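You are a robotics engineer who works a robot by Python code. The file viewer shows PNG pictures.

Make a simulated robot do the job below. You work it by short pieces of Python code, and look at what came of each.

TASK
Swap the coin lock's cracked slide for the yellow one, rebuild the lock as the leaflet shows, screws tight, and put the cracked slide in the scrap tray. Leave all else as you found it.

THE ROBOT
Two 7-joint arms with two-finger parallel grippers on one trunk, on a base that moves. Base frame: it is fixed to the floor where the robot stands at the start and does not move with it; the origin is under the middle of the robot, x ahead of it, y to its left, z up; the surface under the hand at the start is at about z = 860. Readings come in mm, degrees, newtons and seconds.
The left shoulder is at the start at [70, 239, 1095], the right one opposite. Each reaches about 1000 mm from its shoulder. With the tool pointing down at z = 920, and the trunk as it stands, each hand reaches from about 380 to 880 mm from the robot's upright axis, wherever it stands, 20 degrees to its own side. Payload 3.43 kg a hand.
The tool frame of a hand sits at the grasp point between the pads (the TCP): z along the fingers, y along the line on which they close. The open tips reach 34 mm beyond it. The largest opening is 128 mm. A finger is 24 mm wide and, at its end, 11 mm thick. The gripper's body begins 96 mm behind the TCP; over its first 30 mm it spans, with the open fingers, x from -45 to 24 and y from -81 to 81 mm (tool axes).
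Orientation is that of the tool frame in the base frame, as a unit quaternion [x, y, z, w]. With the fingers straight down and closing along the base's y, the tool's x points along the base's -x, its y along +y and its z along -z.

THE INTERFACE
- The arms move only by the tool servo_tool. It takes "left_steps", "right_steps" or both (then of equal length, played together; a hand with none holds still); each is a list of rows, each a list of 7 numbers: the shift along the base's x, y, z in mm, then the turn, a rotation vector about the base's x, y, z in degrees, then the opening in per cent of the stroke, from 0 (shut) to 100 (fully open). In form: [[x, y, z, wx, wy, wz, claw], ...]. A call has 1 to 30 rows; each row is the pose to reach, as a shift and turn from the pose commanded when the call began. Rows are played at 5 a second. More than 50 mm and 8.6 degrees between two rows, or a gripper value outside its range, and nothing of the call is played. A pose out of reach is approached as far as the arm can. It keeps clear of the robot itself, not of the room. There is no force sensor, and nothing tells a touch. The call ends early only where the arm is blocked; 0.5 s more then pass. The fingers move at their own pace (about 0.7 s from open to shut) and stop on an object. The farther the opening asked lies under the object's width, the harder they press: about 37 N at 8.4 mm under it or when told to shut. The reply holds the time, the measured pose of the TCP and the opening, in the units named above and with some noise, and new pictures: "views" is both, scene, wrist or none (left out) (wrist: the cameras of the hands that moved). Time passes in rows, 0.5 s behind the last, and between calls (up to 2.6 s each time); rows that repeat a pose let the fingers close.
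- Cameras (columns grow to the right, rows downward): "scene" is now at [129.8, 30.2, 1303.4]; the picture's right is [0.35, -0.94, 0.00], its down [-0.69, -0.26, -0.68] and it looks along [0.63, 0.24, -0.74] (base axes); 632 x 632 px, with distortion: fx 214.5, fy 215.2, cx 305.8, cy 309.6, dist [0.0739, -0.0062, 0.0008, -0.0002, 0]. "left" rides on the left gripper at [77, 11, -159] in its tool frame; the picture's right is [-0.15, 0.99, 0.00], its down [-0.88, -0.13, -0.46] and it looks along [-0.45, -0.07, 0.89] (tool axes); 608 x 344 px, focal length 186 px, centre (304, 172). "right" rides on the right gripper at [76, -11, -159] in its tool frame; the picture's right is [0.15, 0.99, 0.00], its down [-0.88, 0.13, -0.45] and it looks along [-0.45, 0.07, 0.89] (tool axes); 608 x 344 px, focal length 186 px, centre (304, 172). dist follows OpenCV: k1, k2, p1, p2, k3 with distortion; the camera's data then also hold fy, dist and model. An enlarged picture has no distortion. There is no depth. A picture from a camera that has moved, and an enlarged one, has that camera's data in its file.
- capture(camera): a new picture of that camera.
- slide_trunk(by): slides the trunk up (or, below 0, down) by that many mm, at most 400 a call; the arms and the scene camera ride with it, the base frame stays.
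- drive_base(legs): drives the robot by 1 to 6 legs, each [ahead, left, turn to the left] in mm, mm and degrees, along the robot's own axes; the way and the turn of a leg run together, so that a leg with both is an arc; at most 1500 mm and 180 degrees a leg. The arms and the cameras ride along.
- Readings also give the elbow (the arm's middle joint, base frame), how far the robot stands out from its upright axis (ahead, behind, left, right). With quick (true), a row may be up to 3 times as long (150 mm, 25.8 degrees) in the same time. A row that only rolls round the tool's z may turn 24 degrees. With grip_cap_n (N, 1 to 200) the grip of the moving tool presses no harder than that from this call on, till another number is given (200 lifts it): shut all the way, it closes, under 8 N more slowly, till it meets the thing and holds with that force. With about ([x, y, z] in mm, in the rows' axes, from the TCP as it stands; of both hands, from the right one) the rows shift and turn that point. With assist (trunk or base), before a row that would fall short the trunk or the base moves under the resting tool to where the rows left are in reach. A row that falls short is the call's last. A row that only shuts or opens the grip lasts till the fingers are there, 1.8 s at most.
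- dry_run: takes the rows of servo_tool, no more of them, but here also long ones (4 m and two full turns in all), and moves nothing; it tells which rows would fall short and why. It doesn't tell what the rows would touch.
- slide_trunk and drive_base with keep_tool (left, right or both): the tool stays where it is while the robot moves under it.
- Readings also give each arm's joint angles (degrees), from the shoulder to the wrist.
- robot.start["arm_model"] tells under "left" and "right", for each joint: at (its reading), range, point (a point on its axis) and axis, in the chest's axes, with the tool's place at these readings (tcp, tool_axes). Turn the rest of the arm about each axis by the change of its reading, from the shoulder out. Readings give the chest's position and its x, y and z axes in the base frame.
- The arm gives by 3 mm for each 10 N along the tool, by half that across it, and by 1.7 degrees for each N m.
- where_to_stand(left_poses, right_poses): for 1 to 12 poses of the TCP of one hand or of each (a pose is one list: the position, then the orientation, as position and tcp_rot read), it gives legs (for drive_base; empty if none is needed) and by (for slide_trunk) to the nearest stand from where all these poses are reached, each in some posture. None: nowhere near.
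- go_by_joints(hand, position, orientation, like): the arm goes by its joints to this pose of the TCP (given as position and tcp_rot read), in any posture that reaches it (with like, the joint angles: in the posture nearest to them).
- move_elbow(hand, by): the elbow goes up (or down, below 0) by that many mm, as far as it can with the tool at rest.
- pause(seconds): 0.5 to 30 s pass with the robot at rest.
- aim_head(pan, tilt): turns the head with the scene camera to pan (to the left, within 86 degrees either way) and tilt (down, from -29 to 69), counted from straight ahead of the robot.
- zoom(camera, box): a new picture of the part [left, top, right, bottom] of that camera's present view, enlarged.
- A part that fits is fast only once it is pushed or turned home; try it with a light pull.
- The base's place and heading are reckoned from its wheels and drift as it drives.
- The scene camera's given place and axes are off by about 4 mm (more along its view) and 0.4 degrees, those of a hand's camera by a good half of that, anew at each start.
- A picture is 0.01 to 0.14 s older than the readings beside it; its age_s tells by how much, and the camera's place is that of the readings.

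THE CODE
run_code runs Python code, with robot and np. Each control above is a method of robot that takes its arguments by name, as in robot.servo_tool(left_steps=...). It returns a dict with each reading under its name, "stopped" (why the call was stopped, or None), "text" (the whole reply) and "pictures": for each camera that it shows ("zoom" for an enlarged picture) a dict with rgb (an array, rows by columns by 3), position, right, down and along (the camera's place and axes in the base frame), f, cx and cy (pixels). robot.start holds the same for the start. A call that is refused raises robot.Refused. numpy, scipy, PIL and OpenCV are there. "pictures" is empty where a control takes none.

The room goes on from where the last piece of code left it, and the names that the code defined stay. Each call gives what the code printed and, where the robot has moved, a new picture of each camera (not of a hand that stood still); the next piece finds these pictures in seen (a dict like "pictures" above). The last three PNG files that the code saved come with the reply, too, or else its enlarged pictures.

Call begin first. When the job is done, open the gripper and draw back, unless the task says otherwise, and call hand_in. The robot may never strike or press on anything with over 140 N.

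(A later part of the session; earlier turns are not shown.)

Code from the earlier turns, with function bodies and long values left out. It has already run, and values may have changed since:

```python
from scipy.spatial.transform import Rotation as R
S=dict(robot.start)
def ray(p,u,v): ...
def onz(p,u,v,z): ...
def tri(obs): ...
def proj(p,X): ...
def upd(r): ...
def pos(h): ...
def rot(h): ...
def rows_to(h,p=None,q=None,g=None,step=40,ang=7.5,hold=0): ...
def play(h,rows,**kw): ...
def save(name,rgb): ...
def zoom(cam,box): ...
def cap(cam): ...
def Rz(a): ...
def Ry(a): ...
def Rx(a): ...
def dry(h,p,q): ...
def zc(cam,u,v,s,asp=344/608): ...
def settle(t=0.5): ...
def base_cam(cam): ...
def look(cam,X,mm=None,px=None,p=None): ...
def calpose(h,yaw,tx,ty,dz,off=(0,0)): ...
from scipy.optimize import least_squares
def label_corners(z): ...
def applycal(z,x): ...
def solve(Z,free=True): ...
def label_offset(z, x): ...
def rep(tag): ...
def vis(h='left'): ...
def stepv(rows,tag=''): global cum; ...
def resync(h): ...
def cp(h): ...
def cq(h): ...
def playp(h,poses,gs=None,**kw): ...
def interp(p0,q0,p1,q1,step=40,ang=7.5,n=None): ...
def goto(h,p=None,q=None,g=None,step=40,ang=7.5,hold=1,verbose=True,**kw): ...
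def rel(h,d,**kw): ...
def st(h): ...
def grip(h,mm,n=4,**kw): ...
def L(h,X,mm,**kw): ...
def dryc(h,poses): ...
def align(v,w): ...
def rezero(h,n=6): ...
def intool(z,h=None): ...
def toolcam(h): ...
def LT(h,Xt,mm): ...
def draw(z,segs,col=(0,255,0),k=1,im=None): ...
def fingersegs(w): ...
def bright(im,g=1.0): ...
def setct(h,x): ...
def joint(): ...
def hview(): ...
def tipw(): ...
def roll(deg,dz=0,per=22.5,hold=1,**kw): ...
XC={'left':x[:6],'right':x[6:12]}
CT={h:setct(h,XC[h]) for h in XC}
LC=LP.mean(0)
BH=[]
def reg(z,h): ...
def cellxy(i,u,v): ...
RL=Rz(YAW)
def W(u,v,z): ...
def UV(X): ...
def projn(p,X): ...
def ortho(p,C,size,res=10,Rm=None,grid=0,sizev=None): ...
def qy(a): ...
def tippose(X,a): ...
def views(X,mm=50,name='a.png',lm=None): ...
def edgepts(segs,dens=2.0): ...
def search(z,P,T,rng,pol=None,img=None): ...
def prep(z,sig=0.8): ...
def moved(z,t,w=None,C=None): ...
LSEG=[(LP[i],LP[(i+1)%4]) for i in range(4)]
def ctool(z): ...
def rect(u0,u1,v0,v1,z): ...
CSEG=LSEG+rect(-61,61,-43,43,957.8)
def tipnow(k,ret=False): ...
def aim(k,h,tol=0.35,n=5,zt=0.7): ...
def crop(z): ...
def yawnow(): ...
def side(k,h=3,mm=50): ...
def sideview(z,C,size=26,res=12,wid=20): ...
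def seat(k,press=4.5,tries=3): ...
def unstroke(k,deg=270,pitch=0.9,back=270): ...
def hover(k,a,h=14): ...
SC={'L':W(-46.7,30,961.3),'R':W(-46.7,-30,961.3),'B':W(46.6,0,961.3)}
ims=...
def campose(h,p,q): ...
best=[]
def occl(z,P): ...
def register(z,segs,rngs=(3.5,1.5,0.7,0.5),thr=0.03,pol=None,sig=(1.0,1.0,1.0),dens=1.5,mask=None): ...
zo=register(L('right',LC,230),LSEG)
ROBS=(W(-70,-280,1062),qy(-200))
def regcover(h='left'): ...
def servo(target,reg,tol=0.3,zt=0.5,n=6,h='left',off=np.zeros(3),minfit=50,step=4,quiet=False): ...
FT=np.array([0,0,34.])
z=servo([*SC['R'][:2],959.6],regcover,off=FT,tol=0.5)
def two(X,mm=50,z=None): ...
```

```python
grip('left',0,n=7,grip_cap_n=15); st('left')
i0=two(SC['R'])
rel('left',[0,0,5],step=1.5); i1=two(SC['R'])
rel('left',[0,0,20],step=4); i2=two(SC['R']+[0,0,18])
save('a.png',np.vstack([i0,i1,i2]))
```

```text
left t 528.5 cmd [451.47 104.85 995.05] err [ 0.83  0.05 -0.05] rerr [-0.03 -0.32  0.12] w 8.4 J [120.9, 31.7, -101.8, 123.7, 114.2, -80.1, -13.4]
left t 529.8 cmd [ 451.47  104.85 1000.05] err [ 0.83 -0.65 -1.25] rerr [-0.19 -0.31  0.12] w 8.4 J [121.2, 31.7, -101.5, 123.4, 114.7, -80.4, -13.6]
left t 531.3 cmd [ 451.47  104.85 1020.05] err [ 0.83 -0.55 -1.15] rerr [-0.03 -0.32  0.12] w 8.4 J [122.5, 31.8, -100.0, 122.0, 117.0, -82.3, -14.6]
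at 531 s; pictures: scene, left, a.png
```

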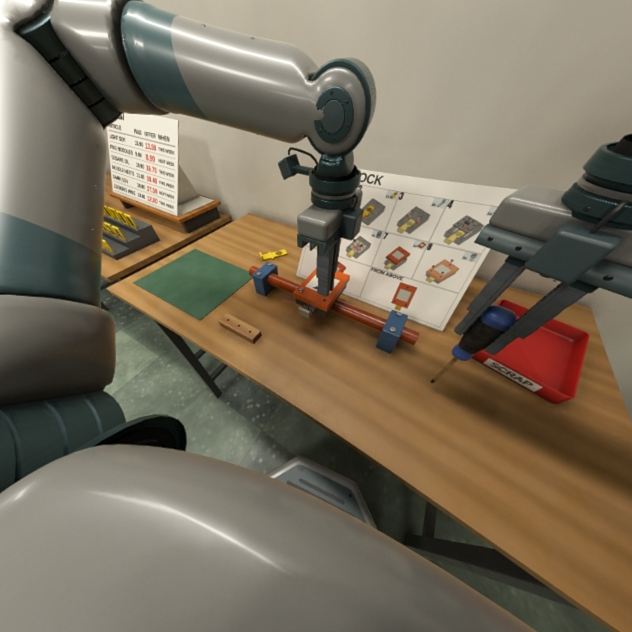

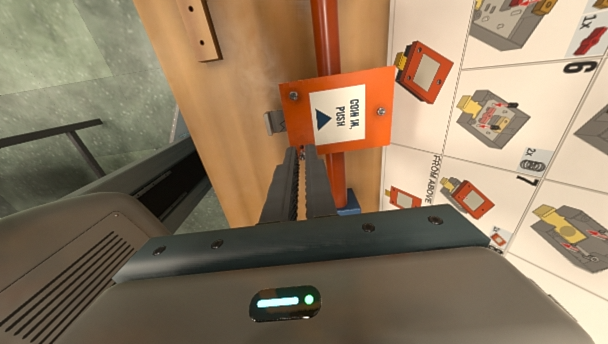

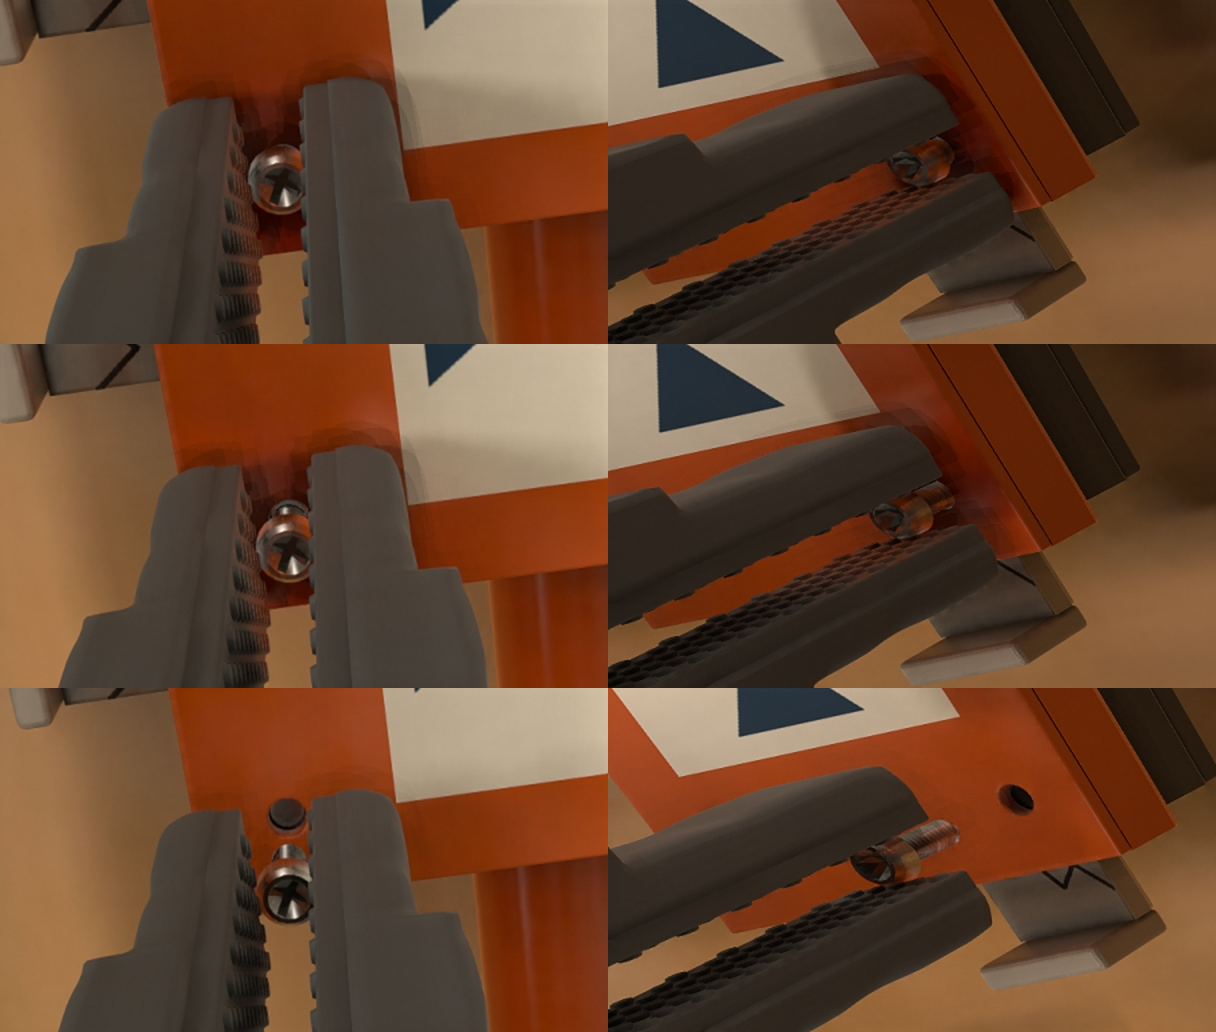

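```python
RT=R.from_matrix(np.array([[1,0,0],[0,-1,0],[0,0,-1.]]))  # picture up=+x tool, right=+y tool
def toolortho(zp,size=24,res=14,c=(0,0),h='left',z=None,grid=5):
    z=z or intool(LT(h,[c[0],c[1],zp],max(70,size*1.9))); return ortho(z,[c[0],c[1],zp],size,res,RT,grid=grid)
def circle(C,r,n=12,Rm=None):
    P=[np.array(C)+r/np.cos(np.pi/n/2)**2*np.array([np.cos(a),np.sin(a),0]) for a in np.linspace(0,2*np.pi,n+1)]; return [(P[i],P[i+1]) for i in range(n)]
zt=intool(LT('left',[0,0,36],70)); zt['rgb']=bright(zt['rgb'],0.8)
i1=toolortho(28.9,z=zt); i2=toolortho(43,z=zt)
z=regcover(); p,q=ctool(z); zo=register(L('right',LC,230),LSEG); zo2=moved(L('right',SC['R']+[0,0,18],50),zo['t'])
i3=sideview(zo2,p+q.apply([0,0,36]),24,14,24)
print([UV(b) for b in BH])
BH=[np.array([b[0],b[1],879.05]) for b in BH]
BSEG=[(BH[3+i],BH[3+(i+1)%4]) for i in range(4)]+sum([circle(BH[i],3.25) for i in range(3)],[])
def regblock(h='left'): return register(L(h,BH[1],210),BSEG,thr=0.02)
rel('left',[0,0,20],verbose=False)
goto('left',BH[0]+[0,0,34+130],qy(-90)); goto('left',BH[0]+[0,0,34+30])
z=regblock(); print(z['t'],z['fit'])
save('a.png',np.hstack([i1,i2,i3])); save('b.png',np.hstack([z['rgb'],draw(z,BSEG)]))
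```

```text
[array([-159.89,  104.33,  879.29]), array([-159.76,  139.37,  879.21]), array([-159.73,  174.41,  879.16]), array([-174.57,   84.52,  878.76]), array([-174.46,  194.13,  878.97]), array([-145.04,  194.1 ,  878.8 ]), array([-145.13,   84.46,  878.83])]
left t 533.7 cmd [ 366.54  256.43 1043.05] err [ 2.06 -1.03 -0.85] rerr [-0.35 -0.29  0.12] w 8.4 J [129.9, 56.9, -98.3, 137.0, 122.8, -91.4, -21.5]
left t 535.0 cmd [366.54 256.43 943.05] err [ 2.26 -3.23 -1.45] rerr [-0.26 -0.22 -0.04] w 8.4 J [119.5, 57.9, -104.7, 144.2, 107.2, -83.7, -17.2]
[-0.23 -1.09 -4.25] (114, 171, 0.056)
at 535 s; pictures: scene, left, a.png, b.png
```

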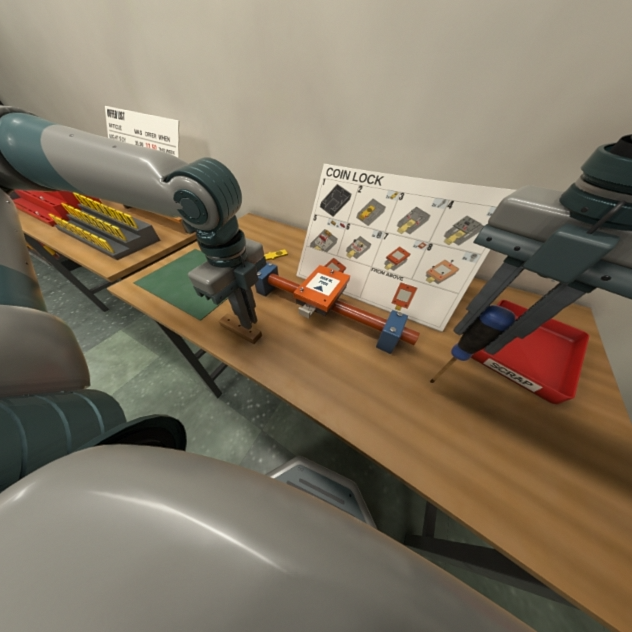

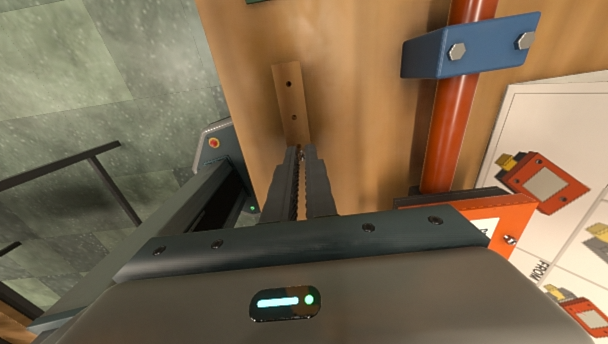

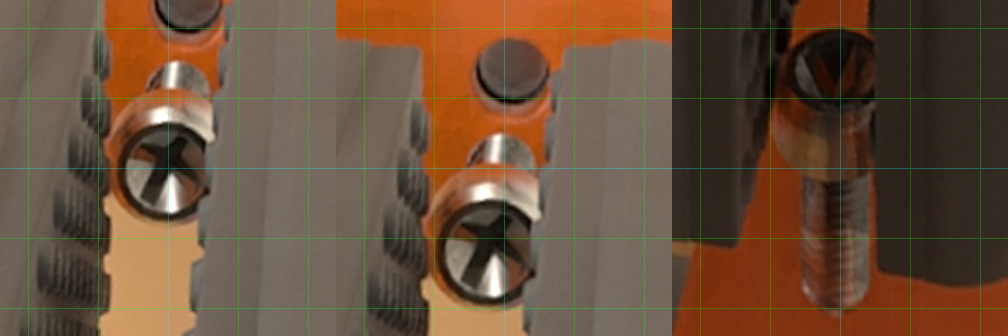

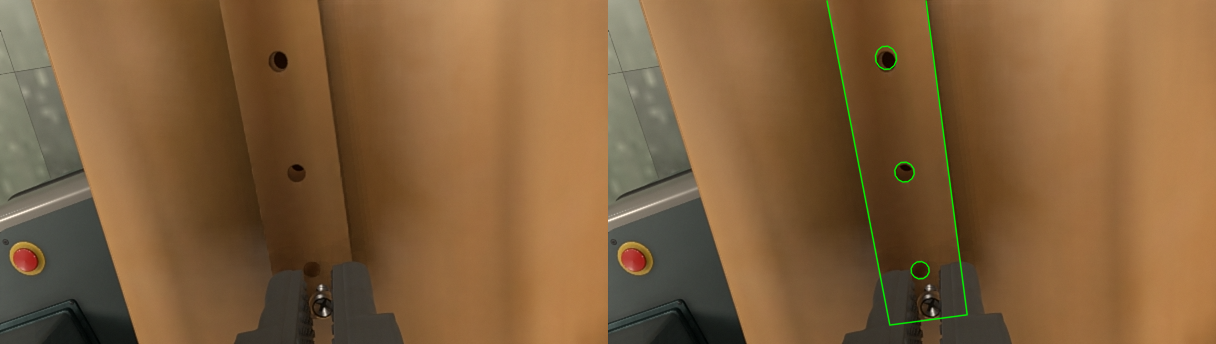

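```python
print(S['chest position'],S['trunk travel left (down, up)'])
rel('left',[0,0,40],verbose=False); rel('right',[0,0,40],verbose=False)
r=upd(robot.slide_trunk(by=-70,keep_tool='both')); print(r['text']); st('left'); st('right')
rel('left',[0,0,-20]); rel('right',[0,0,-20]); rel('left',[0,0,-20]); rel('right',[0,0,-20])
print(dryc('left',[(BH[0]+[0,0,34],cq('left')),(BH[1]+[0,0,34],cq('left')),(BH[2]+[0,0,34],cq('left'))]))
```

```text
[4.0, 0.7, 1086.6] [-567.0, 373.0]
time_s: 538.5
left_position: [369.5, 256.3, 980.5]
left_tcp_rot: [0.77, 0.638, 0.0, 0.003]
left_width: 8.4
left_joint angles: [130.8, 56.9, -98.3, 136.4, 123.7, -92.0, -22.0]
left_elbow: [269.5, 580.1, 1186.4]
right_position: [383.8, -135.9, 1104.0]
right_tcp_rot: [0.964, -0.264, -0.002, -0.002]
right_width: 28.5
right_joint angles: [155.6, 32.4, -115.7, 117.8, -36.1, 82.4, 99.2]
right_elbow: [239.7, -442.1, 1359.8]
trunk travel left (down, up): [-497.0, 443.0]
robot x, y, heading: [0.2, -0.0, -0.1]
stands out: [479.0, 299.0, 654.0, 523.0]
chest position: [2.1, -0.7, 1019.0]
chest axes: [[1.0, 0.0, -0.0028], [0.0, 1.0, -0.0006], [0.0028, 0.0006, 1.0]]
head pan, tilt: [20.5, 47.2]
left t 538.5 cmd [366.54 256.43 983.05] err [ 2.96 -0.13 -2.55] rerr [-0.26 -0.22 -0.04] w 8.4 J [130.8, 56.9, -98.3, 136.4, 123.7, -92.0, -22.0]
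right t 538.5 cmd [ 383.71 -137.89 1102.  ] err [0.09 1.99 2.  ] rerr [0.28 0.16 0.04] w 28.5 J [155.6, 32.4, -115.7, 117.8, -36.1, 82.4, 99.2]
left t 539.4 cmd [366.54 256.43 963.05] err [ 0.16  0.27 -2.45] rerr [-0.28 -0.38 -0.04] w 8.4 J [128.7, 57.5, -99.1, 138.3, 121.0, -90.5, -21.2]
right t 541.1 cmd [ 383.71 -137.89 1082.  ] err [ 0.49  1.79 -2.  ] rerr [0.28 0.16 0.04] w 28.5 J [152.3, 33.5, -113.3, 120.2, -38.8, 81.4, 102.4]
left t 541.8 cmd [366.54 256.43 943.05] err [ 0.26  1.07 -2.45] rerr [-0.26 -0.22 -0.04] w 8.4 J [126.8, 57.9, -99.7, 139.8, 118.6, -89.3, -20.5]
right t 542.7 cmd [ 383.71 -137.89 1062.  ] err [ 0.69  2.19 -1.  ] rerr [0.28 0.16 0.04] w 28.5 J [151.2, 33.7, -114.0, 122.6, -40.5, 79.1, 103.6]
every row is in reach
at 543 s; pictures: scene
```

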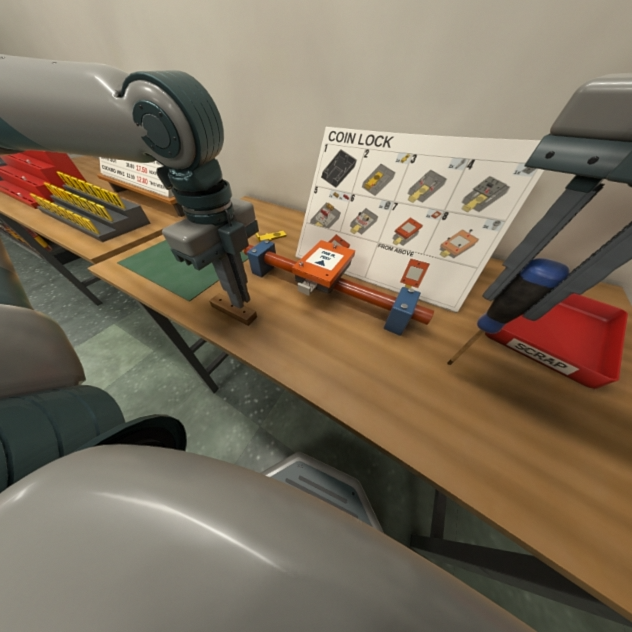

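```python
rezero('left',3)
def regblock(h='left'): return register(L(h,BH[1]+[0,8,0],240),BSEG,thr=0.012,sig=(1,1,0.3),rngs=(2.5,1.2,0.6,0.4))
rel('left',[0,0,-8])
z=regblock(); print(z['t'],z['fit']); z['rgb']=bright(z['rgb'])
z2=moved(L('left',BH[0],70),z['t']); z2['rgb']=bright(z2['rgb'])
save('a.png',np.vstack([np.hstack([z['rgb'],draw(z,BSEG)]),np.hstack([z2['rgb'],draw(z2,BSEG)])]))
```

```text
rezero left [ 0.49  0.33 -3.15 -0.27 -0.27 -0.04]
left t 543.4 cmd [367.03 256.77 931.9 ] err [1.27 1.33 0.8 ] rerr [ 0.01  0.05 -0.  ] w 8.4 J [125.8, 58.0, -100.1, 140.4, 117.2, -88.7, -20.1]
[ 0.86 -0.13 -3.22] (119, 163, 0.103)
at 543 s; pictures: scene, left, a.png
```

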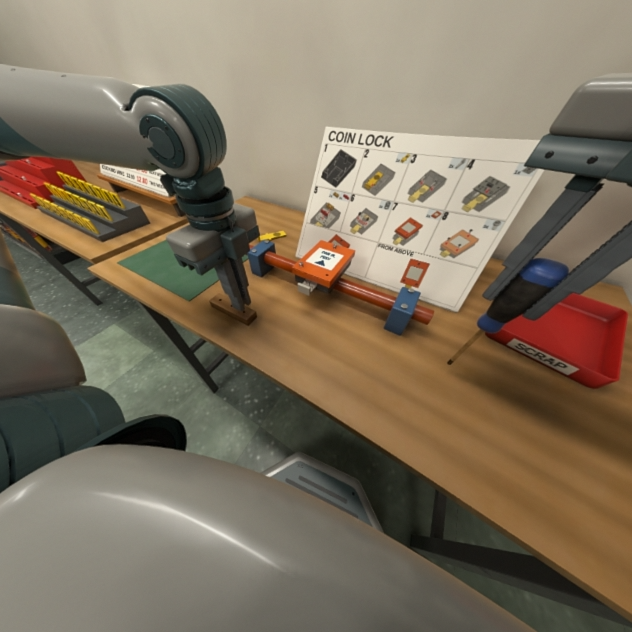

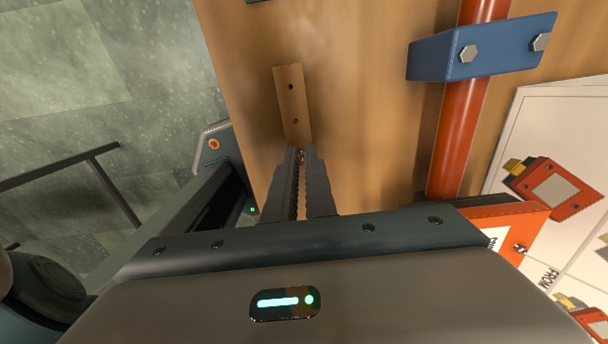

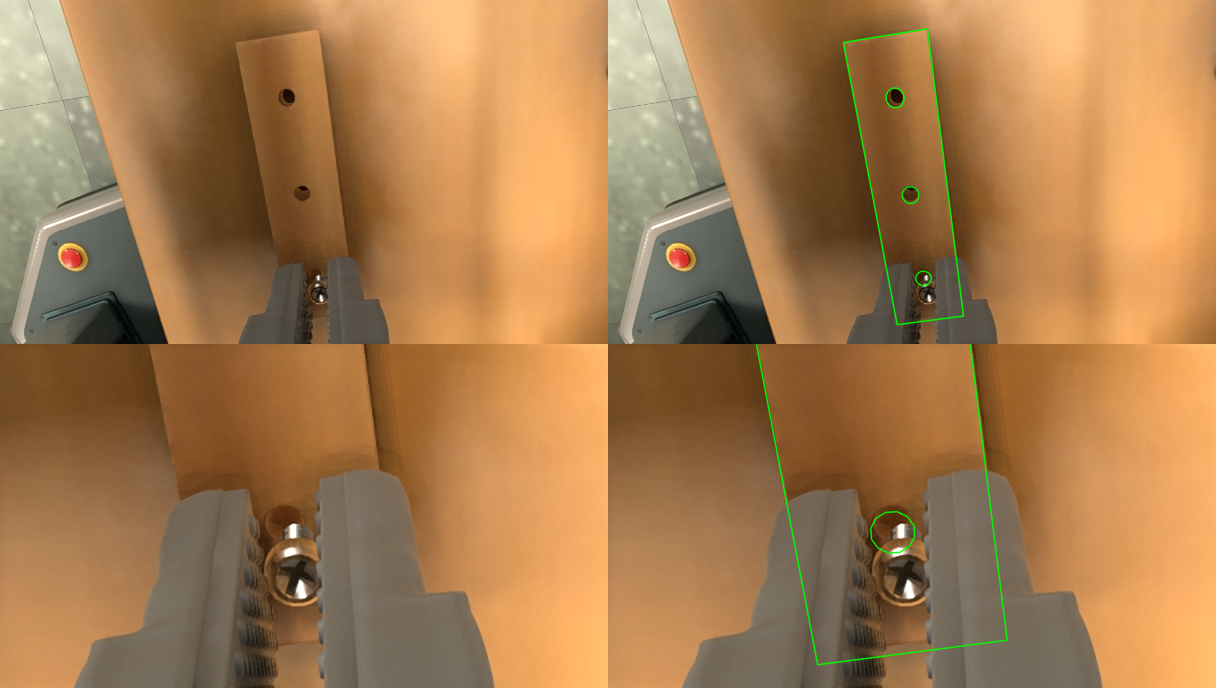

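```python
def L(h,X,mm,**kw):
    z=look(h,X,mm=mm,**kw)
    if h not in XC: return z
    z=applycal(z,XC[h]); z['w']=S[h+'_width']
    p,q=ctool(z); z['position']=z['position']+0.5*(pos(h)-p)
    return z
def screwmask(z,P):
    p,q=ctool(z); Pt=q.inv().apply(P-p); c=CT['left'][0]; hid=np.zeros(len(P),bool)
    for zz,r in ((29,5.5),(33,5.5),(38,3.3),(43,3.3)):
        Q=c+(Pt-c)*((zz-c[2])/(Pt[:,2]-c[2]))[:,None]; hid|=np.linalg.norm(Q[:,:2],axis=1)<r
    return hid
BSEG=[(BH[3+i],BH[3+(i+1)%4]) for i in range(4)]+sum([circle(BH[i],3.1) for i in range(3)],[])*2
def regblock(h='left'): return register(L(h,BH[1]+[0,8,0],240),BSEG,thr=0.012,sig=(1,1,0.02),rngs=(2.5,1.2,0.6,0.4),mask=screwmask)
ST=np.array([0,0,43.])
z=servo(BH[0]+[0,0,12],regblock,off=ST,tol=0.4,zt=1.2)
def show(z,X,segs,mm=70):
    z2=moved(L(z['cam'],X,mm),z['t']); z2['rgb']=bright(z2['rgb']); return np.hstack([z2['rgb'],draw(z2,segs)])
i0=show(z,BH[0],BSEG)
z=servo(BH[0]+[0,0,2],regblock,off=ST,tol=0.3,zt=1.2)
zs=look('scene',BH[0],px=80)
save('a.png',np.vstack([i0,show(z,BH[0],BSEG)])); save('b.png',zs['rgb'])
```

```text
servo err [ 2.27  0.82 -4.73] (125, 192, 0.134) [ 0.66 -0.69 -2.73]
  servo err [-0.24 -1.   -0.67] (128, 193, 0.12) [ 0.51 -0.66 -3.35]
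  servo err [ 0.19 -0.75 -0.69] (141, 198, 0.104) [-0.31 -0.51 -3.36]
  servo err [-1.02  0.08 -0.94] (137, 190, 0.093) [ 0.13 -0.53 -3.24]
  servo err [ 0.62  0.04 -1.32] (138, 192, 0.083) [-0.03 -0.56 -4.18]
  servo err [-0.34 -0.18  0.35] (143, 191, 0.086) [ 0.12 -0.62 -2.6 ]
  servo err [-0.33 -0.19 10.54] (140, 191, 0.097) [ 0.14 -0.63 -2.4 ]
  servo err [-0.01  0.25  0.81] (133, 179, 0.094) [ 0.14 -1.24 -3.91]
at 548 s; pictures: scene, left, a.png, b.png
```

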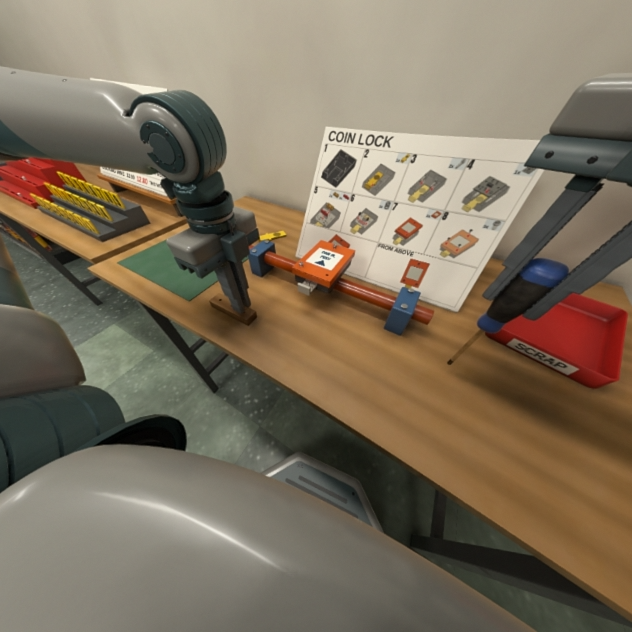

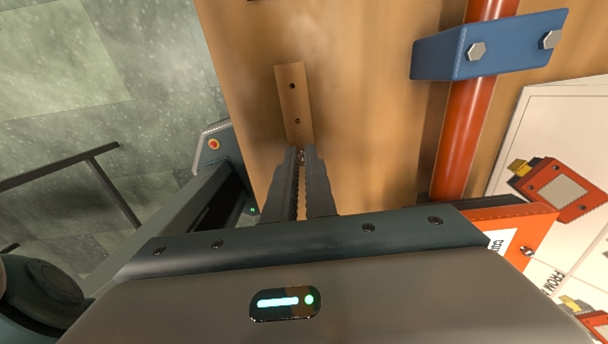

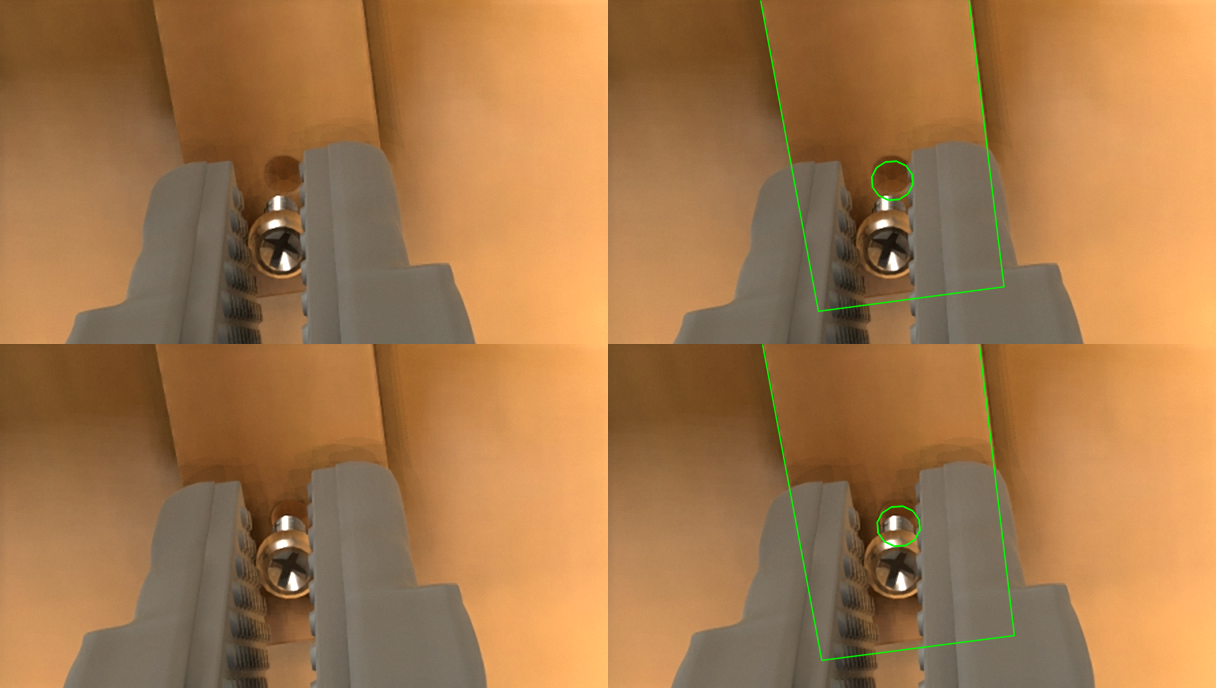

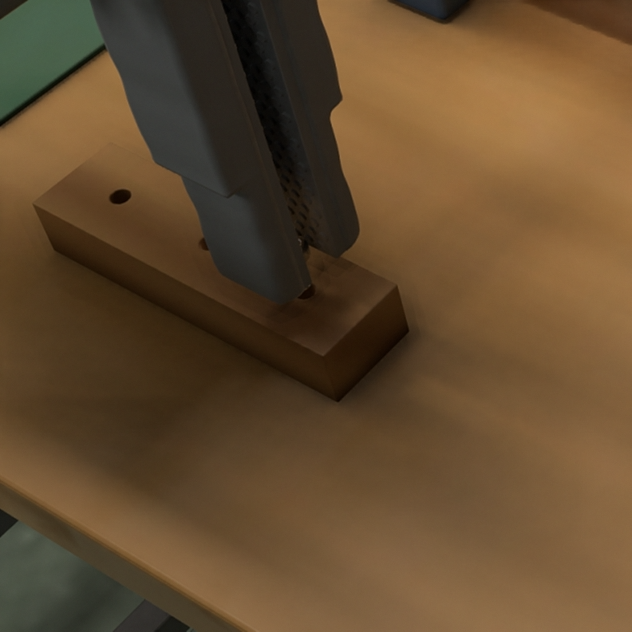

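```python
def register(z,segs,rngs=(3.5,1.5,0.7,0.5),thr=0.03,pol=None,sig=(1.5,1.5,0.6),dens=1.5,mask=None,neff=25):
    prep(z); P,T,I=edgepts(segs,dens)
    keep=~occl(z,P) if z.get('cam') in CT else np.ones(len(P),bool)
    if mask is not None: keep&=~mask(z,P)
    P,T,I=P[keep],T[keep],I[keep]
    t=np.zeros(3); C=P.mean(0); sc=z['f']/((C-z['position'])@z['along'])
    for rg in rngs:
        m,n,g=search(moved(z,t),P,T,max(2,rg*sc),None if pol is None else np.array(pol)[I]); ok=g>thr; k=min(1,neff/max(1,ok.sum()))
        f=lambda t:((projn(moved(z,t),P[ok])-m[ok])*n[ok]).sum(1)/sc
        for it in range(6):
            r=f(t); J=np.stack([(f(t+0.01*e)-r)/0.01 for e in np.eye(3)],1)
            w=k/0.15**2/(1+(r/(0.35*rg))**2)
            Pm=np.diag(1/np.array(sig)**2)
            t=t-np.linalg.solve(J.T@(J*w[:,None])+Pm,J.T@(w*r)+Pm@t)
    r=np.abs(f(t))
    o=moved(z,t); o['t']=t; o['fit']=(int((r<0.2).sum()),len(P),round(float(np.median(r)),3)); o['resid']=(I[ok],f(t)); return o
def regblock(h='left'): return register(L(h,BH[1]+[0,8,0],240),BSEG,thr=0.012,sig=(1.5,1.5,0.1),rngs=(2.5,1.2,0.6,0.4),mask=screwmask)
z=servo(BH[0]+[0,0,2],regblock,off=ST,tol=0.3,zt=1.2)
save('a.png',show(z,BH[0],BSEG))
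```

```text
servo err [0.43 0.16 4.68] (92, 179, 0.197) [ 0.56 -1.41 -0.04]
  servo err [-0.26 -0.75 -1.17] (95, 179, 0.188) [-0.02 -0.31 -0.03]
  servo err [ 0.46 -0.1   0.68] (85, 173, 0.21) [-0.18 -1.37 -0.04]
  servo err [-0.09 -0.17  0.5 ] (103, 178, 0.15) [ 1.25 -1.2  -0.04]
at 550 s; pictures: scene, left, a.png
```

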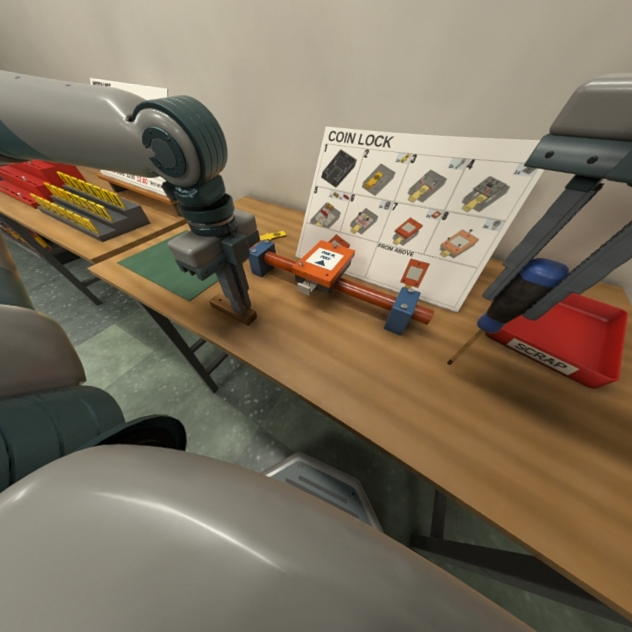

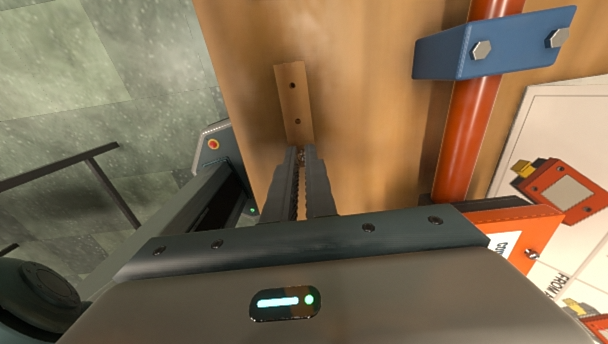

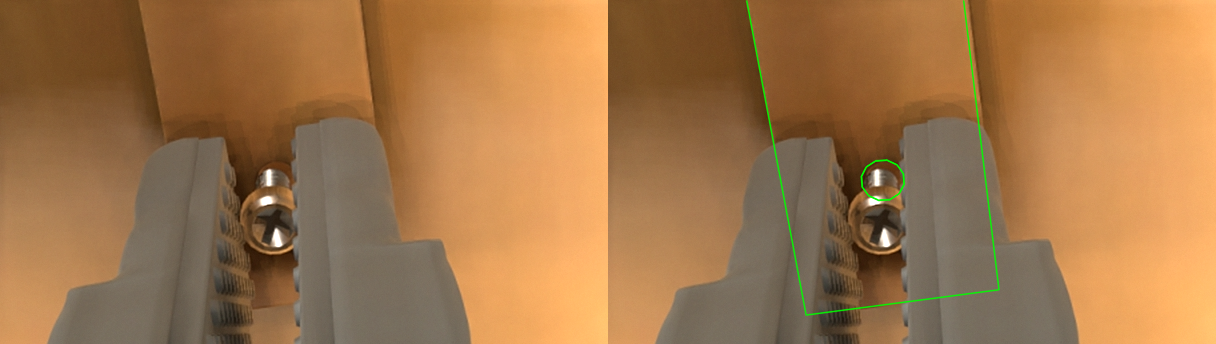

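```python
rel('left',[0,0,-5],step=1.5)
z=regblock(); p,q=ctool(z); print(UV(p+q.apply(ST))-UV(BH[0]))
i0=show(z,BH[0],BSEG)
e=BH[0]-(p+q.apply(ST))
rel('left',[e[0]*.6,e[1]*.6,e[2]-7.8],step=1.5)
z=regblock(); p,q=ctool(z); print(UV(p+q.apply(ST))-UV(BH[0]))
save('a.png',np.vstack([i0,show(z,BH[0],BSEG)]))
```

```text
left t 550.9 cmd [365.07 258.21 918.99] err [ 1.23 -0.71  1.21] rerr [ 0.01  0.05 -0.  ] w 8.4 J [125.2, 58.2, -101.6, 141.8, 115.5, -87.2, -19.4]
[ 0.05  0.18 -2.05]
left t 552.0 cmd [365.02 258.11 913.23] err [0.58 1.79 1.47] rerr [ 0.01  0.05 -0.  ] w 8.4 J [124.6, 58.4, -101.8, 142.2, 114.6, -86.9, -19.3]
[-0.06  0.82 -7.33]
at 552 s; pictures: scene, left, a.png
```

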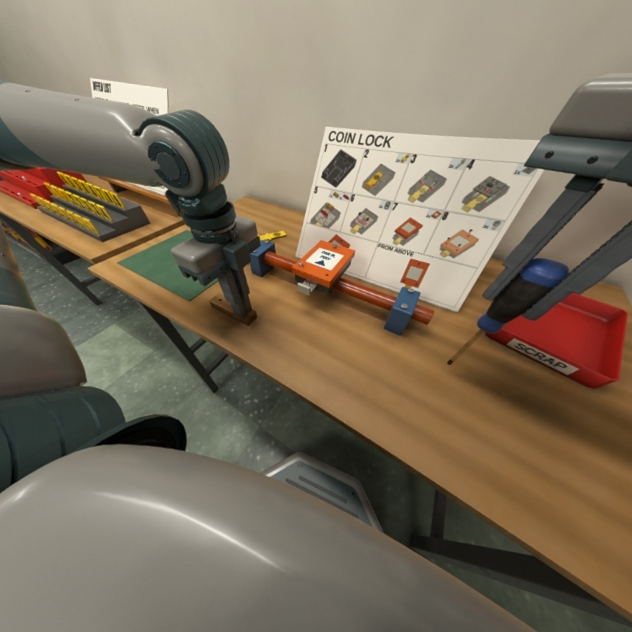

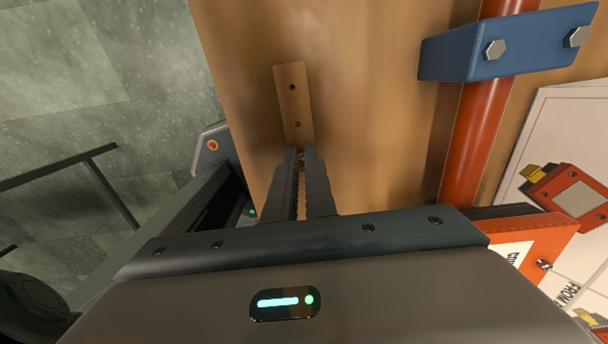

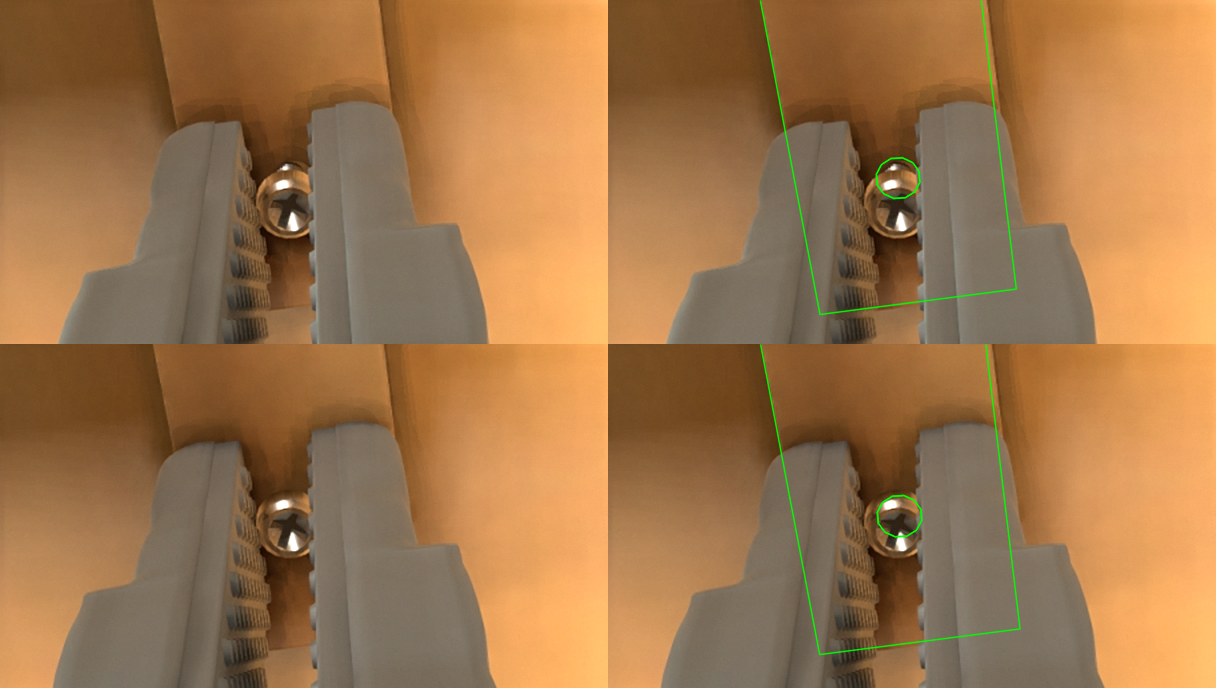

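```python
grip('left',20,n=4); rel('left',[0,0,25],step=8,verbose=False)
zs=look('scene',BH[0],px=80); save('b.png',bright(zs['rgb']))
def regcover(h='left'): return register(L(h,LC,230),CSEG,sig=(1.5,1.5,0.25))
def take_screw(k):
    goto('left',[cp('left')[0],cp('left')[1],1050],verbose=False)
    goto('left',SC[k]+[0,0,34+55],qy(-90),verbose=False)
    goto('left',SC[k]+[0,0,34+8],step=20,verbose=False)
    z=servo(SC[k]+[0,0,8],regcover,off=FT,tol=0.7,zt=1.5,quiet=True)
    z=servo([*SC[k][:2],960.0],regcover,off=FT,tol=0.45,zt=0.7,quiet=True)
    if not z['ok']: return None
    grip('left',0,n=7,grip_cap_n=15); st('left')
    rel('left',[0,0,6],step=1.5,verbose=False); rel('left',[0,0,19],step=4,verbose=False); st('left')
    zt=intool(LT('left',[0,0,36],70)); zt['rgb']=bright(zt['rgb'],0.8)
    z=regcover(); p,q=ctool(z); zo=register(L('right',LC,230),LSEG); zo2=moved(L('right',SC[k]+[0,0,18],50),zo['t']); zo2['rgb']=bright(zo2['rgb'])
    return np.hstack([toolortho(28.9,z=zt),toolortho(43,z=zt),sideview(zo2,p+q.apply([0,0,36]),24,14,24)])
save('a.png',take_screw('L'))
```

```text
servo ok [ 0.12  0.4  -0.15] (162, 287, 0.165) [ 0.09 -0.67 -0.35]
  servo err [-0.48  1.14  0.27] (147, 273, 0.113) [-0.14  0.02 -0.38]
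left t 564.2 cmd [463.28 164.87 994.21] err [ 0.72 -0.87  1.19] rerr [ 0.1   0.23 -0.04] w 8.0 J [126.4, 39.1, -99.8, 118.7, 121.0, -89.1, -23.7]
left t 566.7 cmd [ 463.28  164.87 1019.21] err [ 1.32  0.63 -0.11] rerr [ 0.1   0.23 -0.04] w 8.0 J [127.9, 38.9, -98.3, 116.6, 123.2, -91.7, -24.7]
at 567 s; pictures: scene, left, b.png, a.png
```

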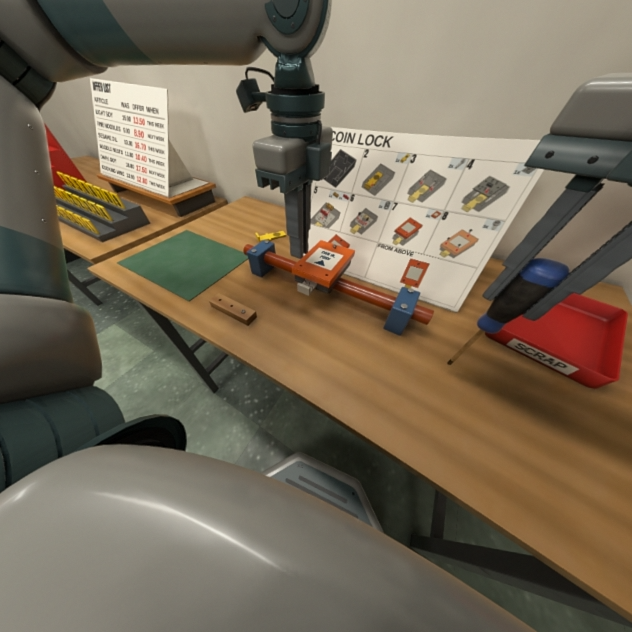

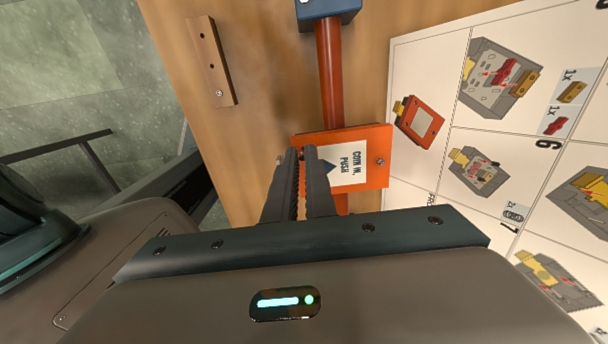

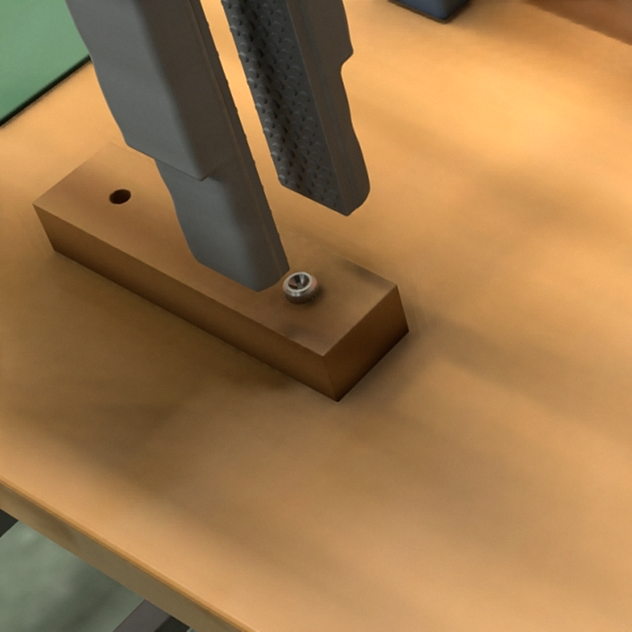

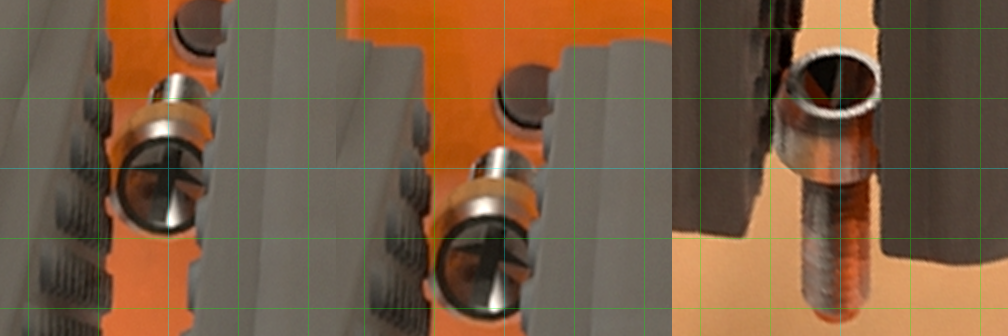

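```python
def park_screw(i,ST):
    goto('left',[cp('left')[0],cp('left')[1],1045],verbose=False)
    goto('left',BH[i]+[0,0,34+130],qy(-90),verbose=False); goto('left',BH[i]+[0,0,34+24],verbose=False)
    z=servo(BH[i]+[0,0,10],regblock,off=ST,tol=0.6,zt=1.5,quiet=True)
    z=servo(BH[i]+[0,0,2],regblock,off=ST,tol=0.35,zt=1.2,quiet=True,n=8)
    i0=show(z,BH[i],BSEG)
    if not z['ok']: return i0
    rel('left',[0,0,-5],step=1.5,verbose=False)
    z=regblock(); p,q=ctool(z); print(UV(p+q.apply(ST))-UV(BH[i]))
    e=BH[i]-(p+q.apply(ST))
    rel('left',[e[0]*.6,e[1]*.6,e[2]-7.5],step=1.5,verbose=False)
    z=regblock(); p,q=ctool(z); print(UV(p+q.apply(ST))-UV(BH[i]))
    return np.vstack([i0,show(z,BH[i],BSEG)])
save('a.png',park_screw(1,np.array([-1,0,43.])))
```

```text
POOR FIT (41, 112, 0.263)
POOR FIT (43, 112, 0.225)
at 571 s; pictures: scene, left, a.png
```

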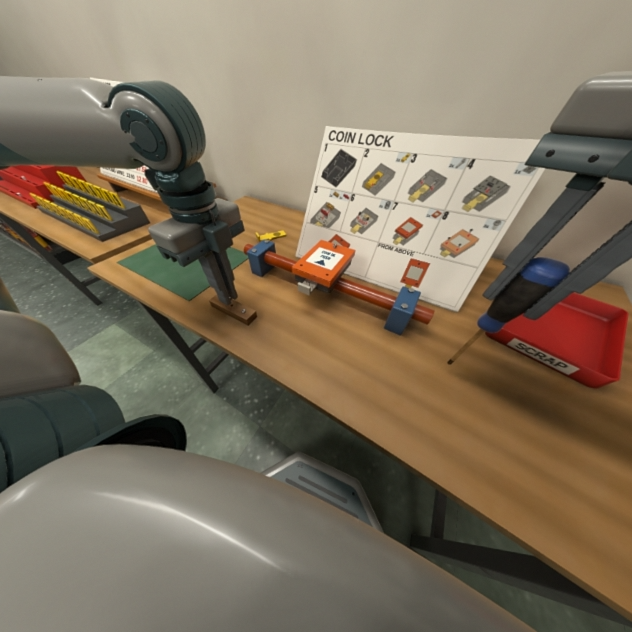

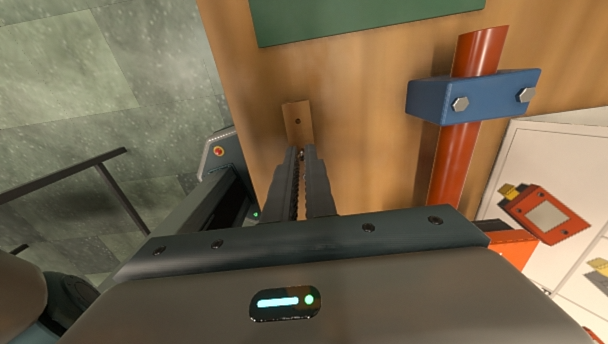

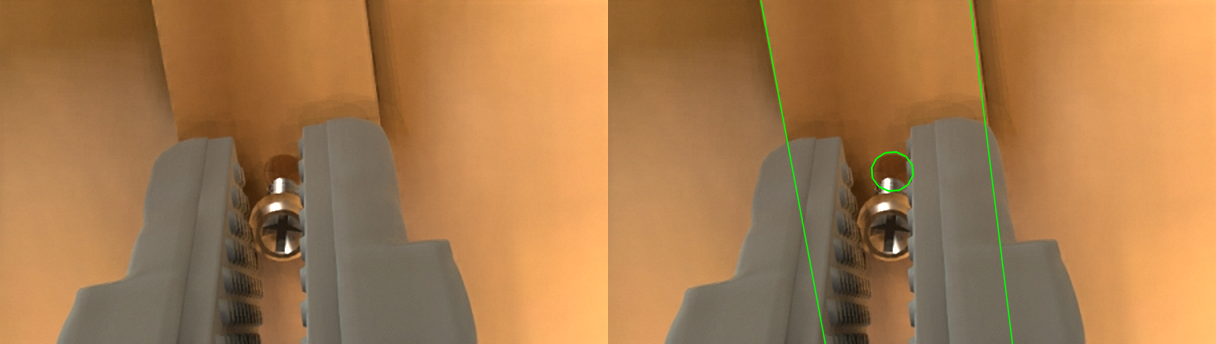

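```python
BH=[W(-159.8,139.35+35*(i-1),879.05) for i in range(3)]
BSEG=rect(-174.8,-144.8,84.35,194.35,879.05)+sum([circle(BH[i],3.0) for i in range(3)],[])*2
def regblock(h='left'):
    return register(L(h,cp(h)*[1,1,0]+[0,0,879]+cq(h).apply([22,0,0]),150),BSEG,thr=0.01,sig=(1.5,1.5,0.1),rngs=(2.5,1.2,0.6,0.4),mask=screwmask,dens=1.0)
def park_screw(i,ST,approach=True):
    if approach:
        goto('left',[cp('left')[0],cp('left')[1],1045],verbose=False)
        goto('left',BH[i]+[0,0,34+130],qy(-90),verbose=False); goto('left',BH[i]+[0,0,34+24],verbose=False)
        z=servo(BH[i]+[0,0,10],regblock,off=ST,tol=0.6,zt=1.5,quiet=True,minfit=25)
    z=servo(BH[i]+[0,0,2],regblock,off=ST,tol=0.35,zt=1.2,quiet=True,n=8,minfit=25)
    i0=show(z,BH[i],BSEG)
    if not z['ok']: return i0
    rel('left',[0,0,-5],step=1.5,verbose=False)
    z=regblock(); p,q=ctool(z); print(UV(p+q.apply(ST))-UV(BH[i]))
    e=BH[i]-(p+q.apply(ST))
    rel('left',[e[0]*.6,e[1]*.6,e[2]-7.5],step=1.5,verbose=False)
    z=regblock(); p,q=ctool(z); print(UV(p+q.apply(ST))-UV(BH[i]))
    return np.vstack([i0,show(z,BH[i],BSEG)])
save('a.png',park_screw(1,np.array([-1,0,43.]),False))
```

```text
servo ok [-0.16 -0.17  0.05] (137, 144, 0.056) [ 0.52 -1.28 -0.02]
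[-0.08 -0.19 -3.71]
[-0.6  -0.36 -8.35]
at 575 s; pictures: scene, left, a.png
```

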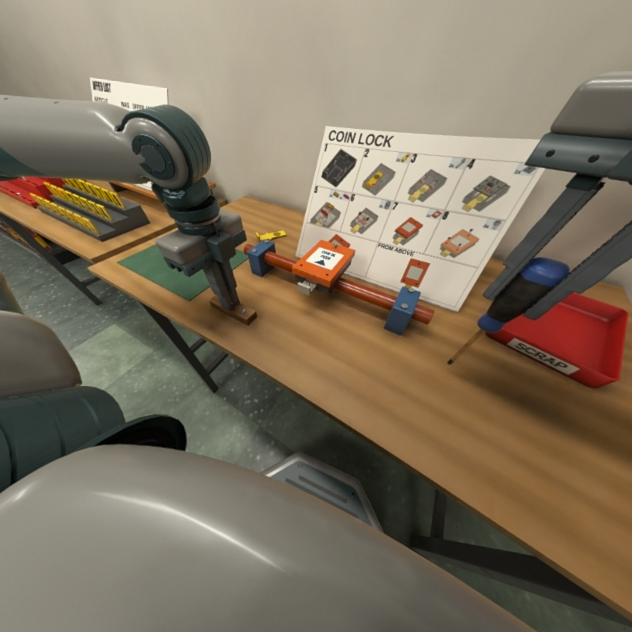

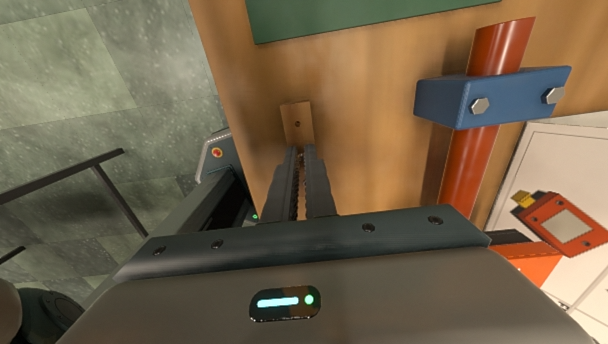

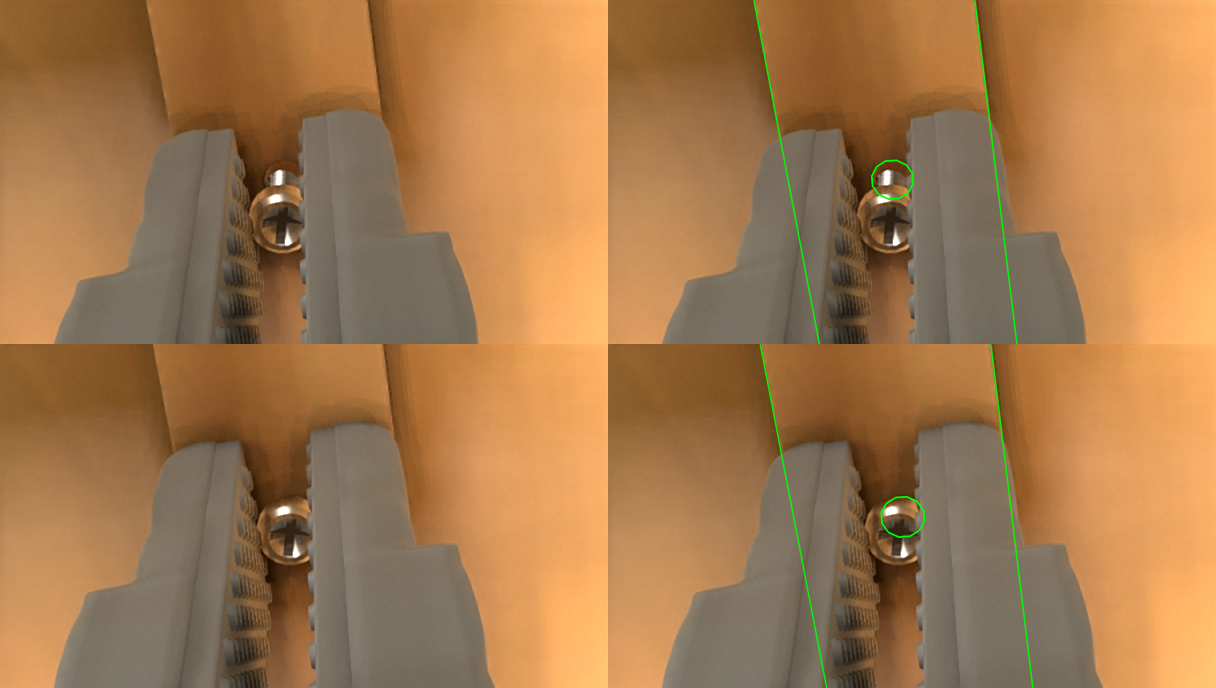

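```python
grip('left',20,n=4); rel('left',[0,0,25],step=8,verbose=False)
save('a.png',take_screw('B'))
```

```text
servo ok [ 0.06 -0.35 -0.53] (175, 292, 0.146) [ 0.63 -0.42 -0.27]
  servo err [-0.28 -0.04  0.25] (165, 288, 0.17) [ 0.05 -0.35 -0.23]
  servo ok [-0.28 -0.04  0.25] (165, 288, 0.17) [ 0.05 -0.35 -0.23]
left t 590.0 cmd [549.68 116.77 994.83] err [-0.28 -0.27 -0.13] rerr [ 0.1   0.23 -0.04] w 7.9 J [121.6, 29.4, -100.2, 101.8, 117.8, -90.6, -30.6]
left t 592.7 cmd [ 549.68  116.77 1019.83] err [-1.18 -0.27  0.77] rerr [ 0.12  0.4  -0.04] w 7.9 J [123.8, 28.9, -99.8, 99.5, 120.1, -92.5, -31.9]
at 593 s; pictures: scene, left, a.png
```

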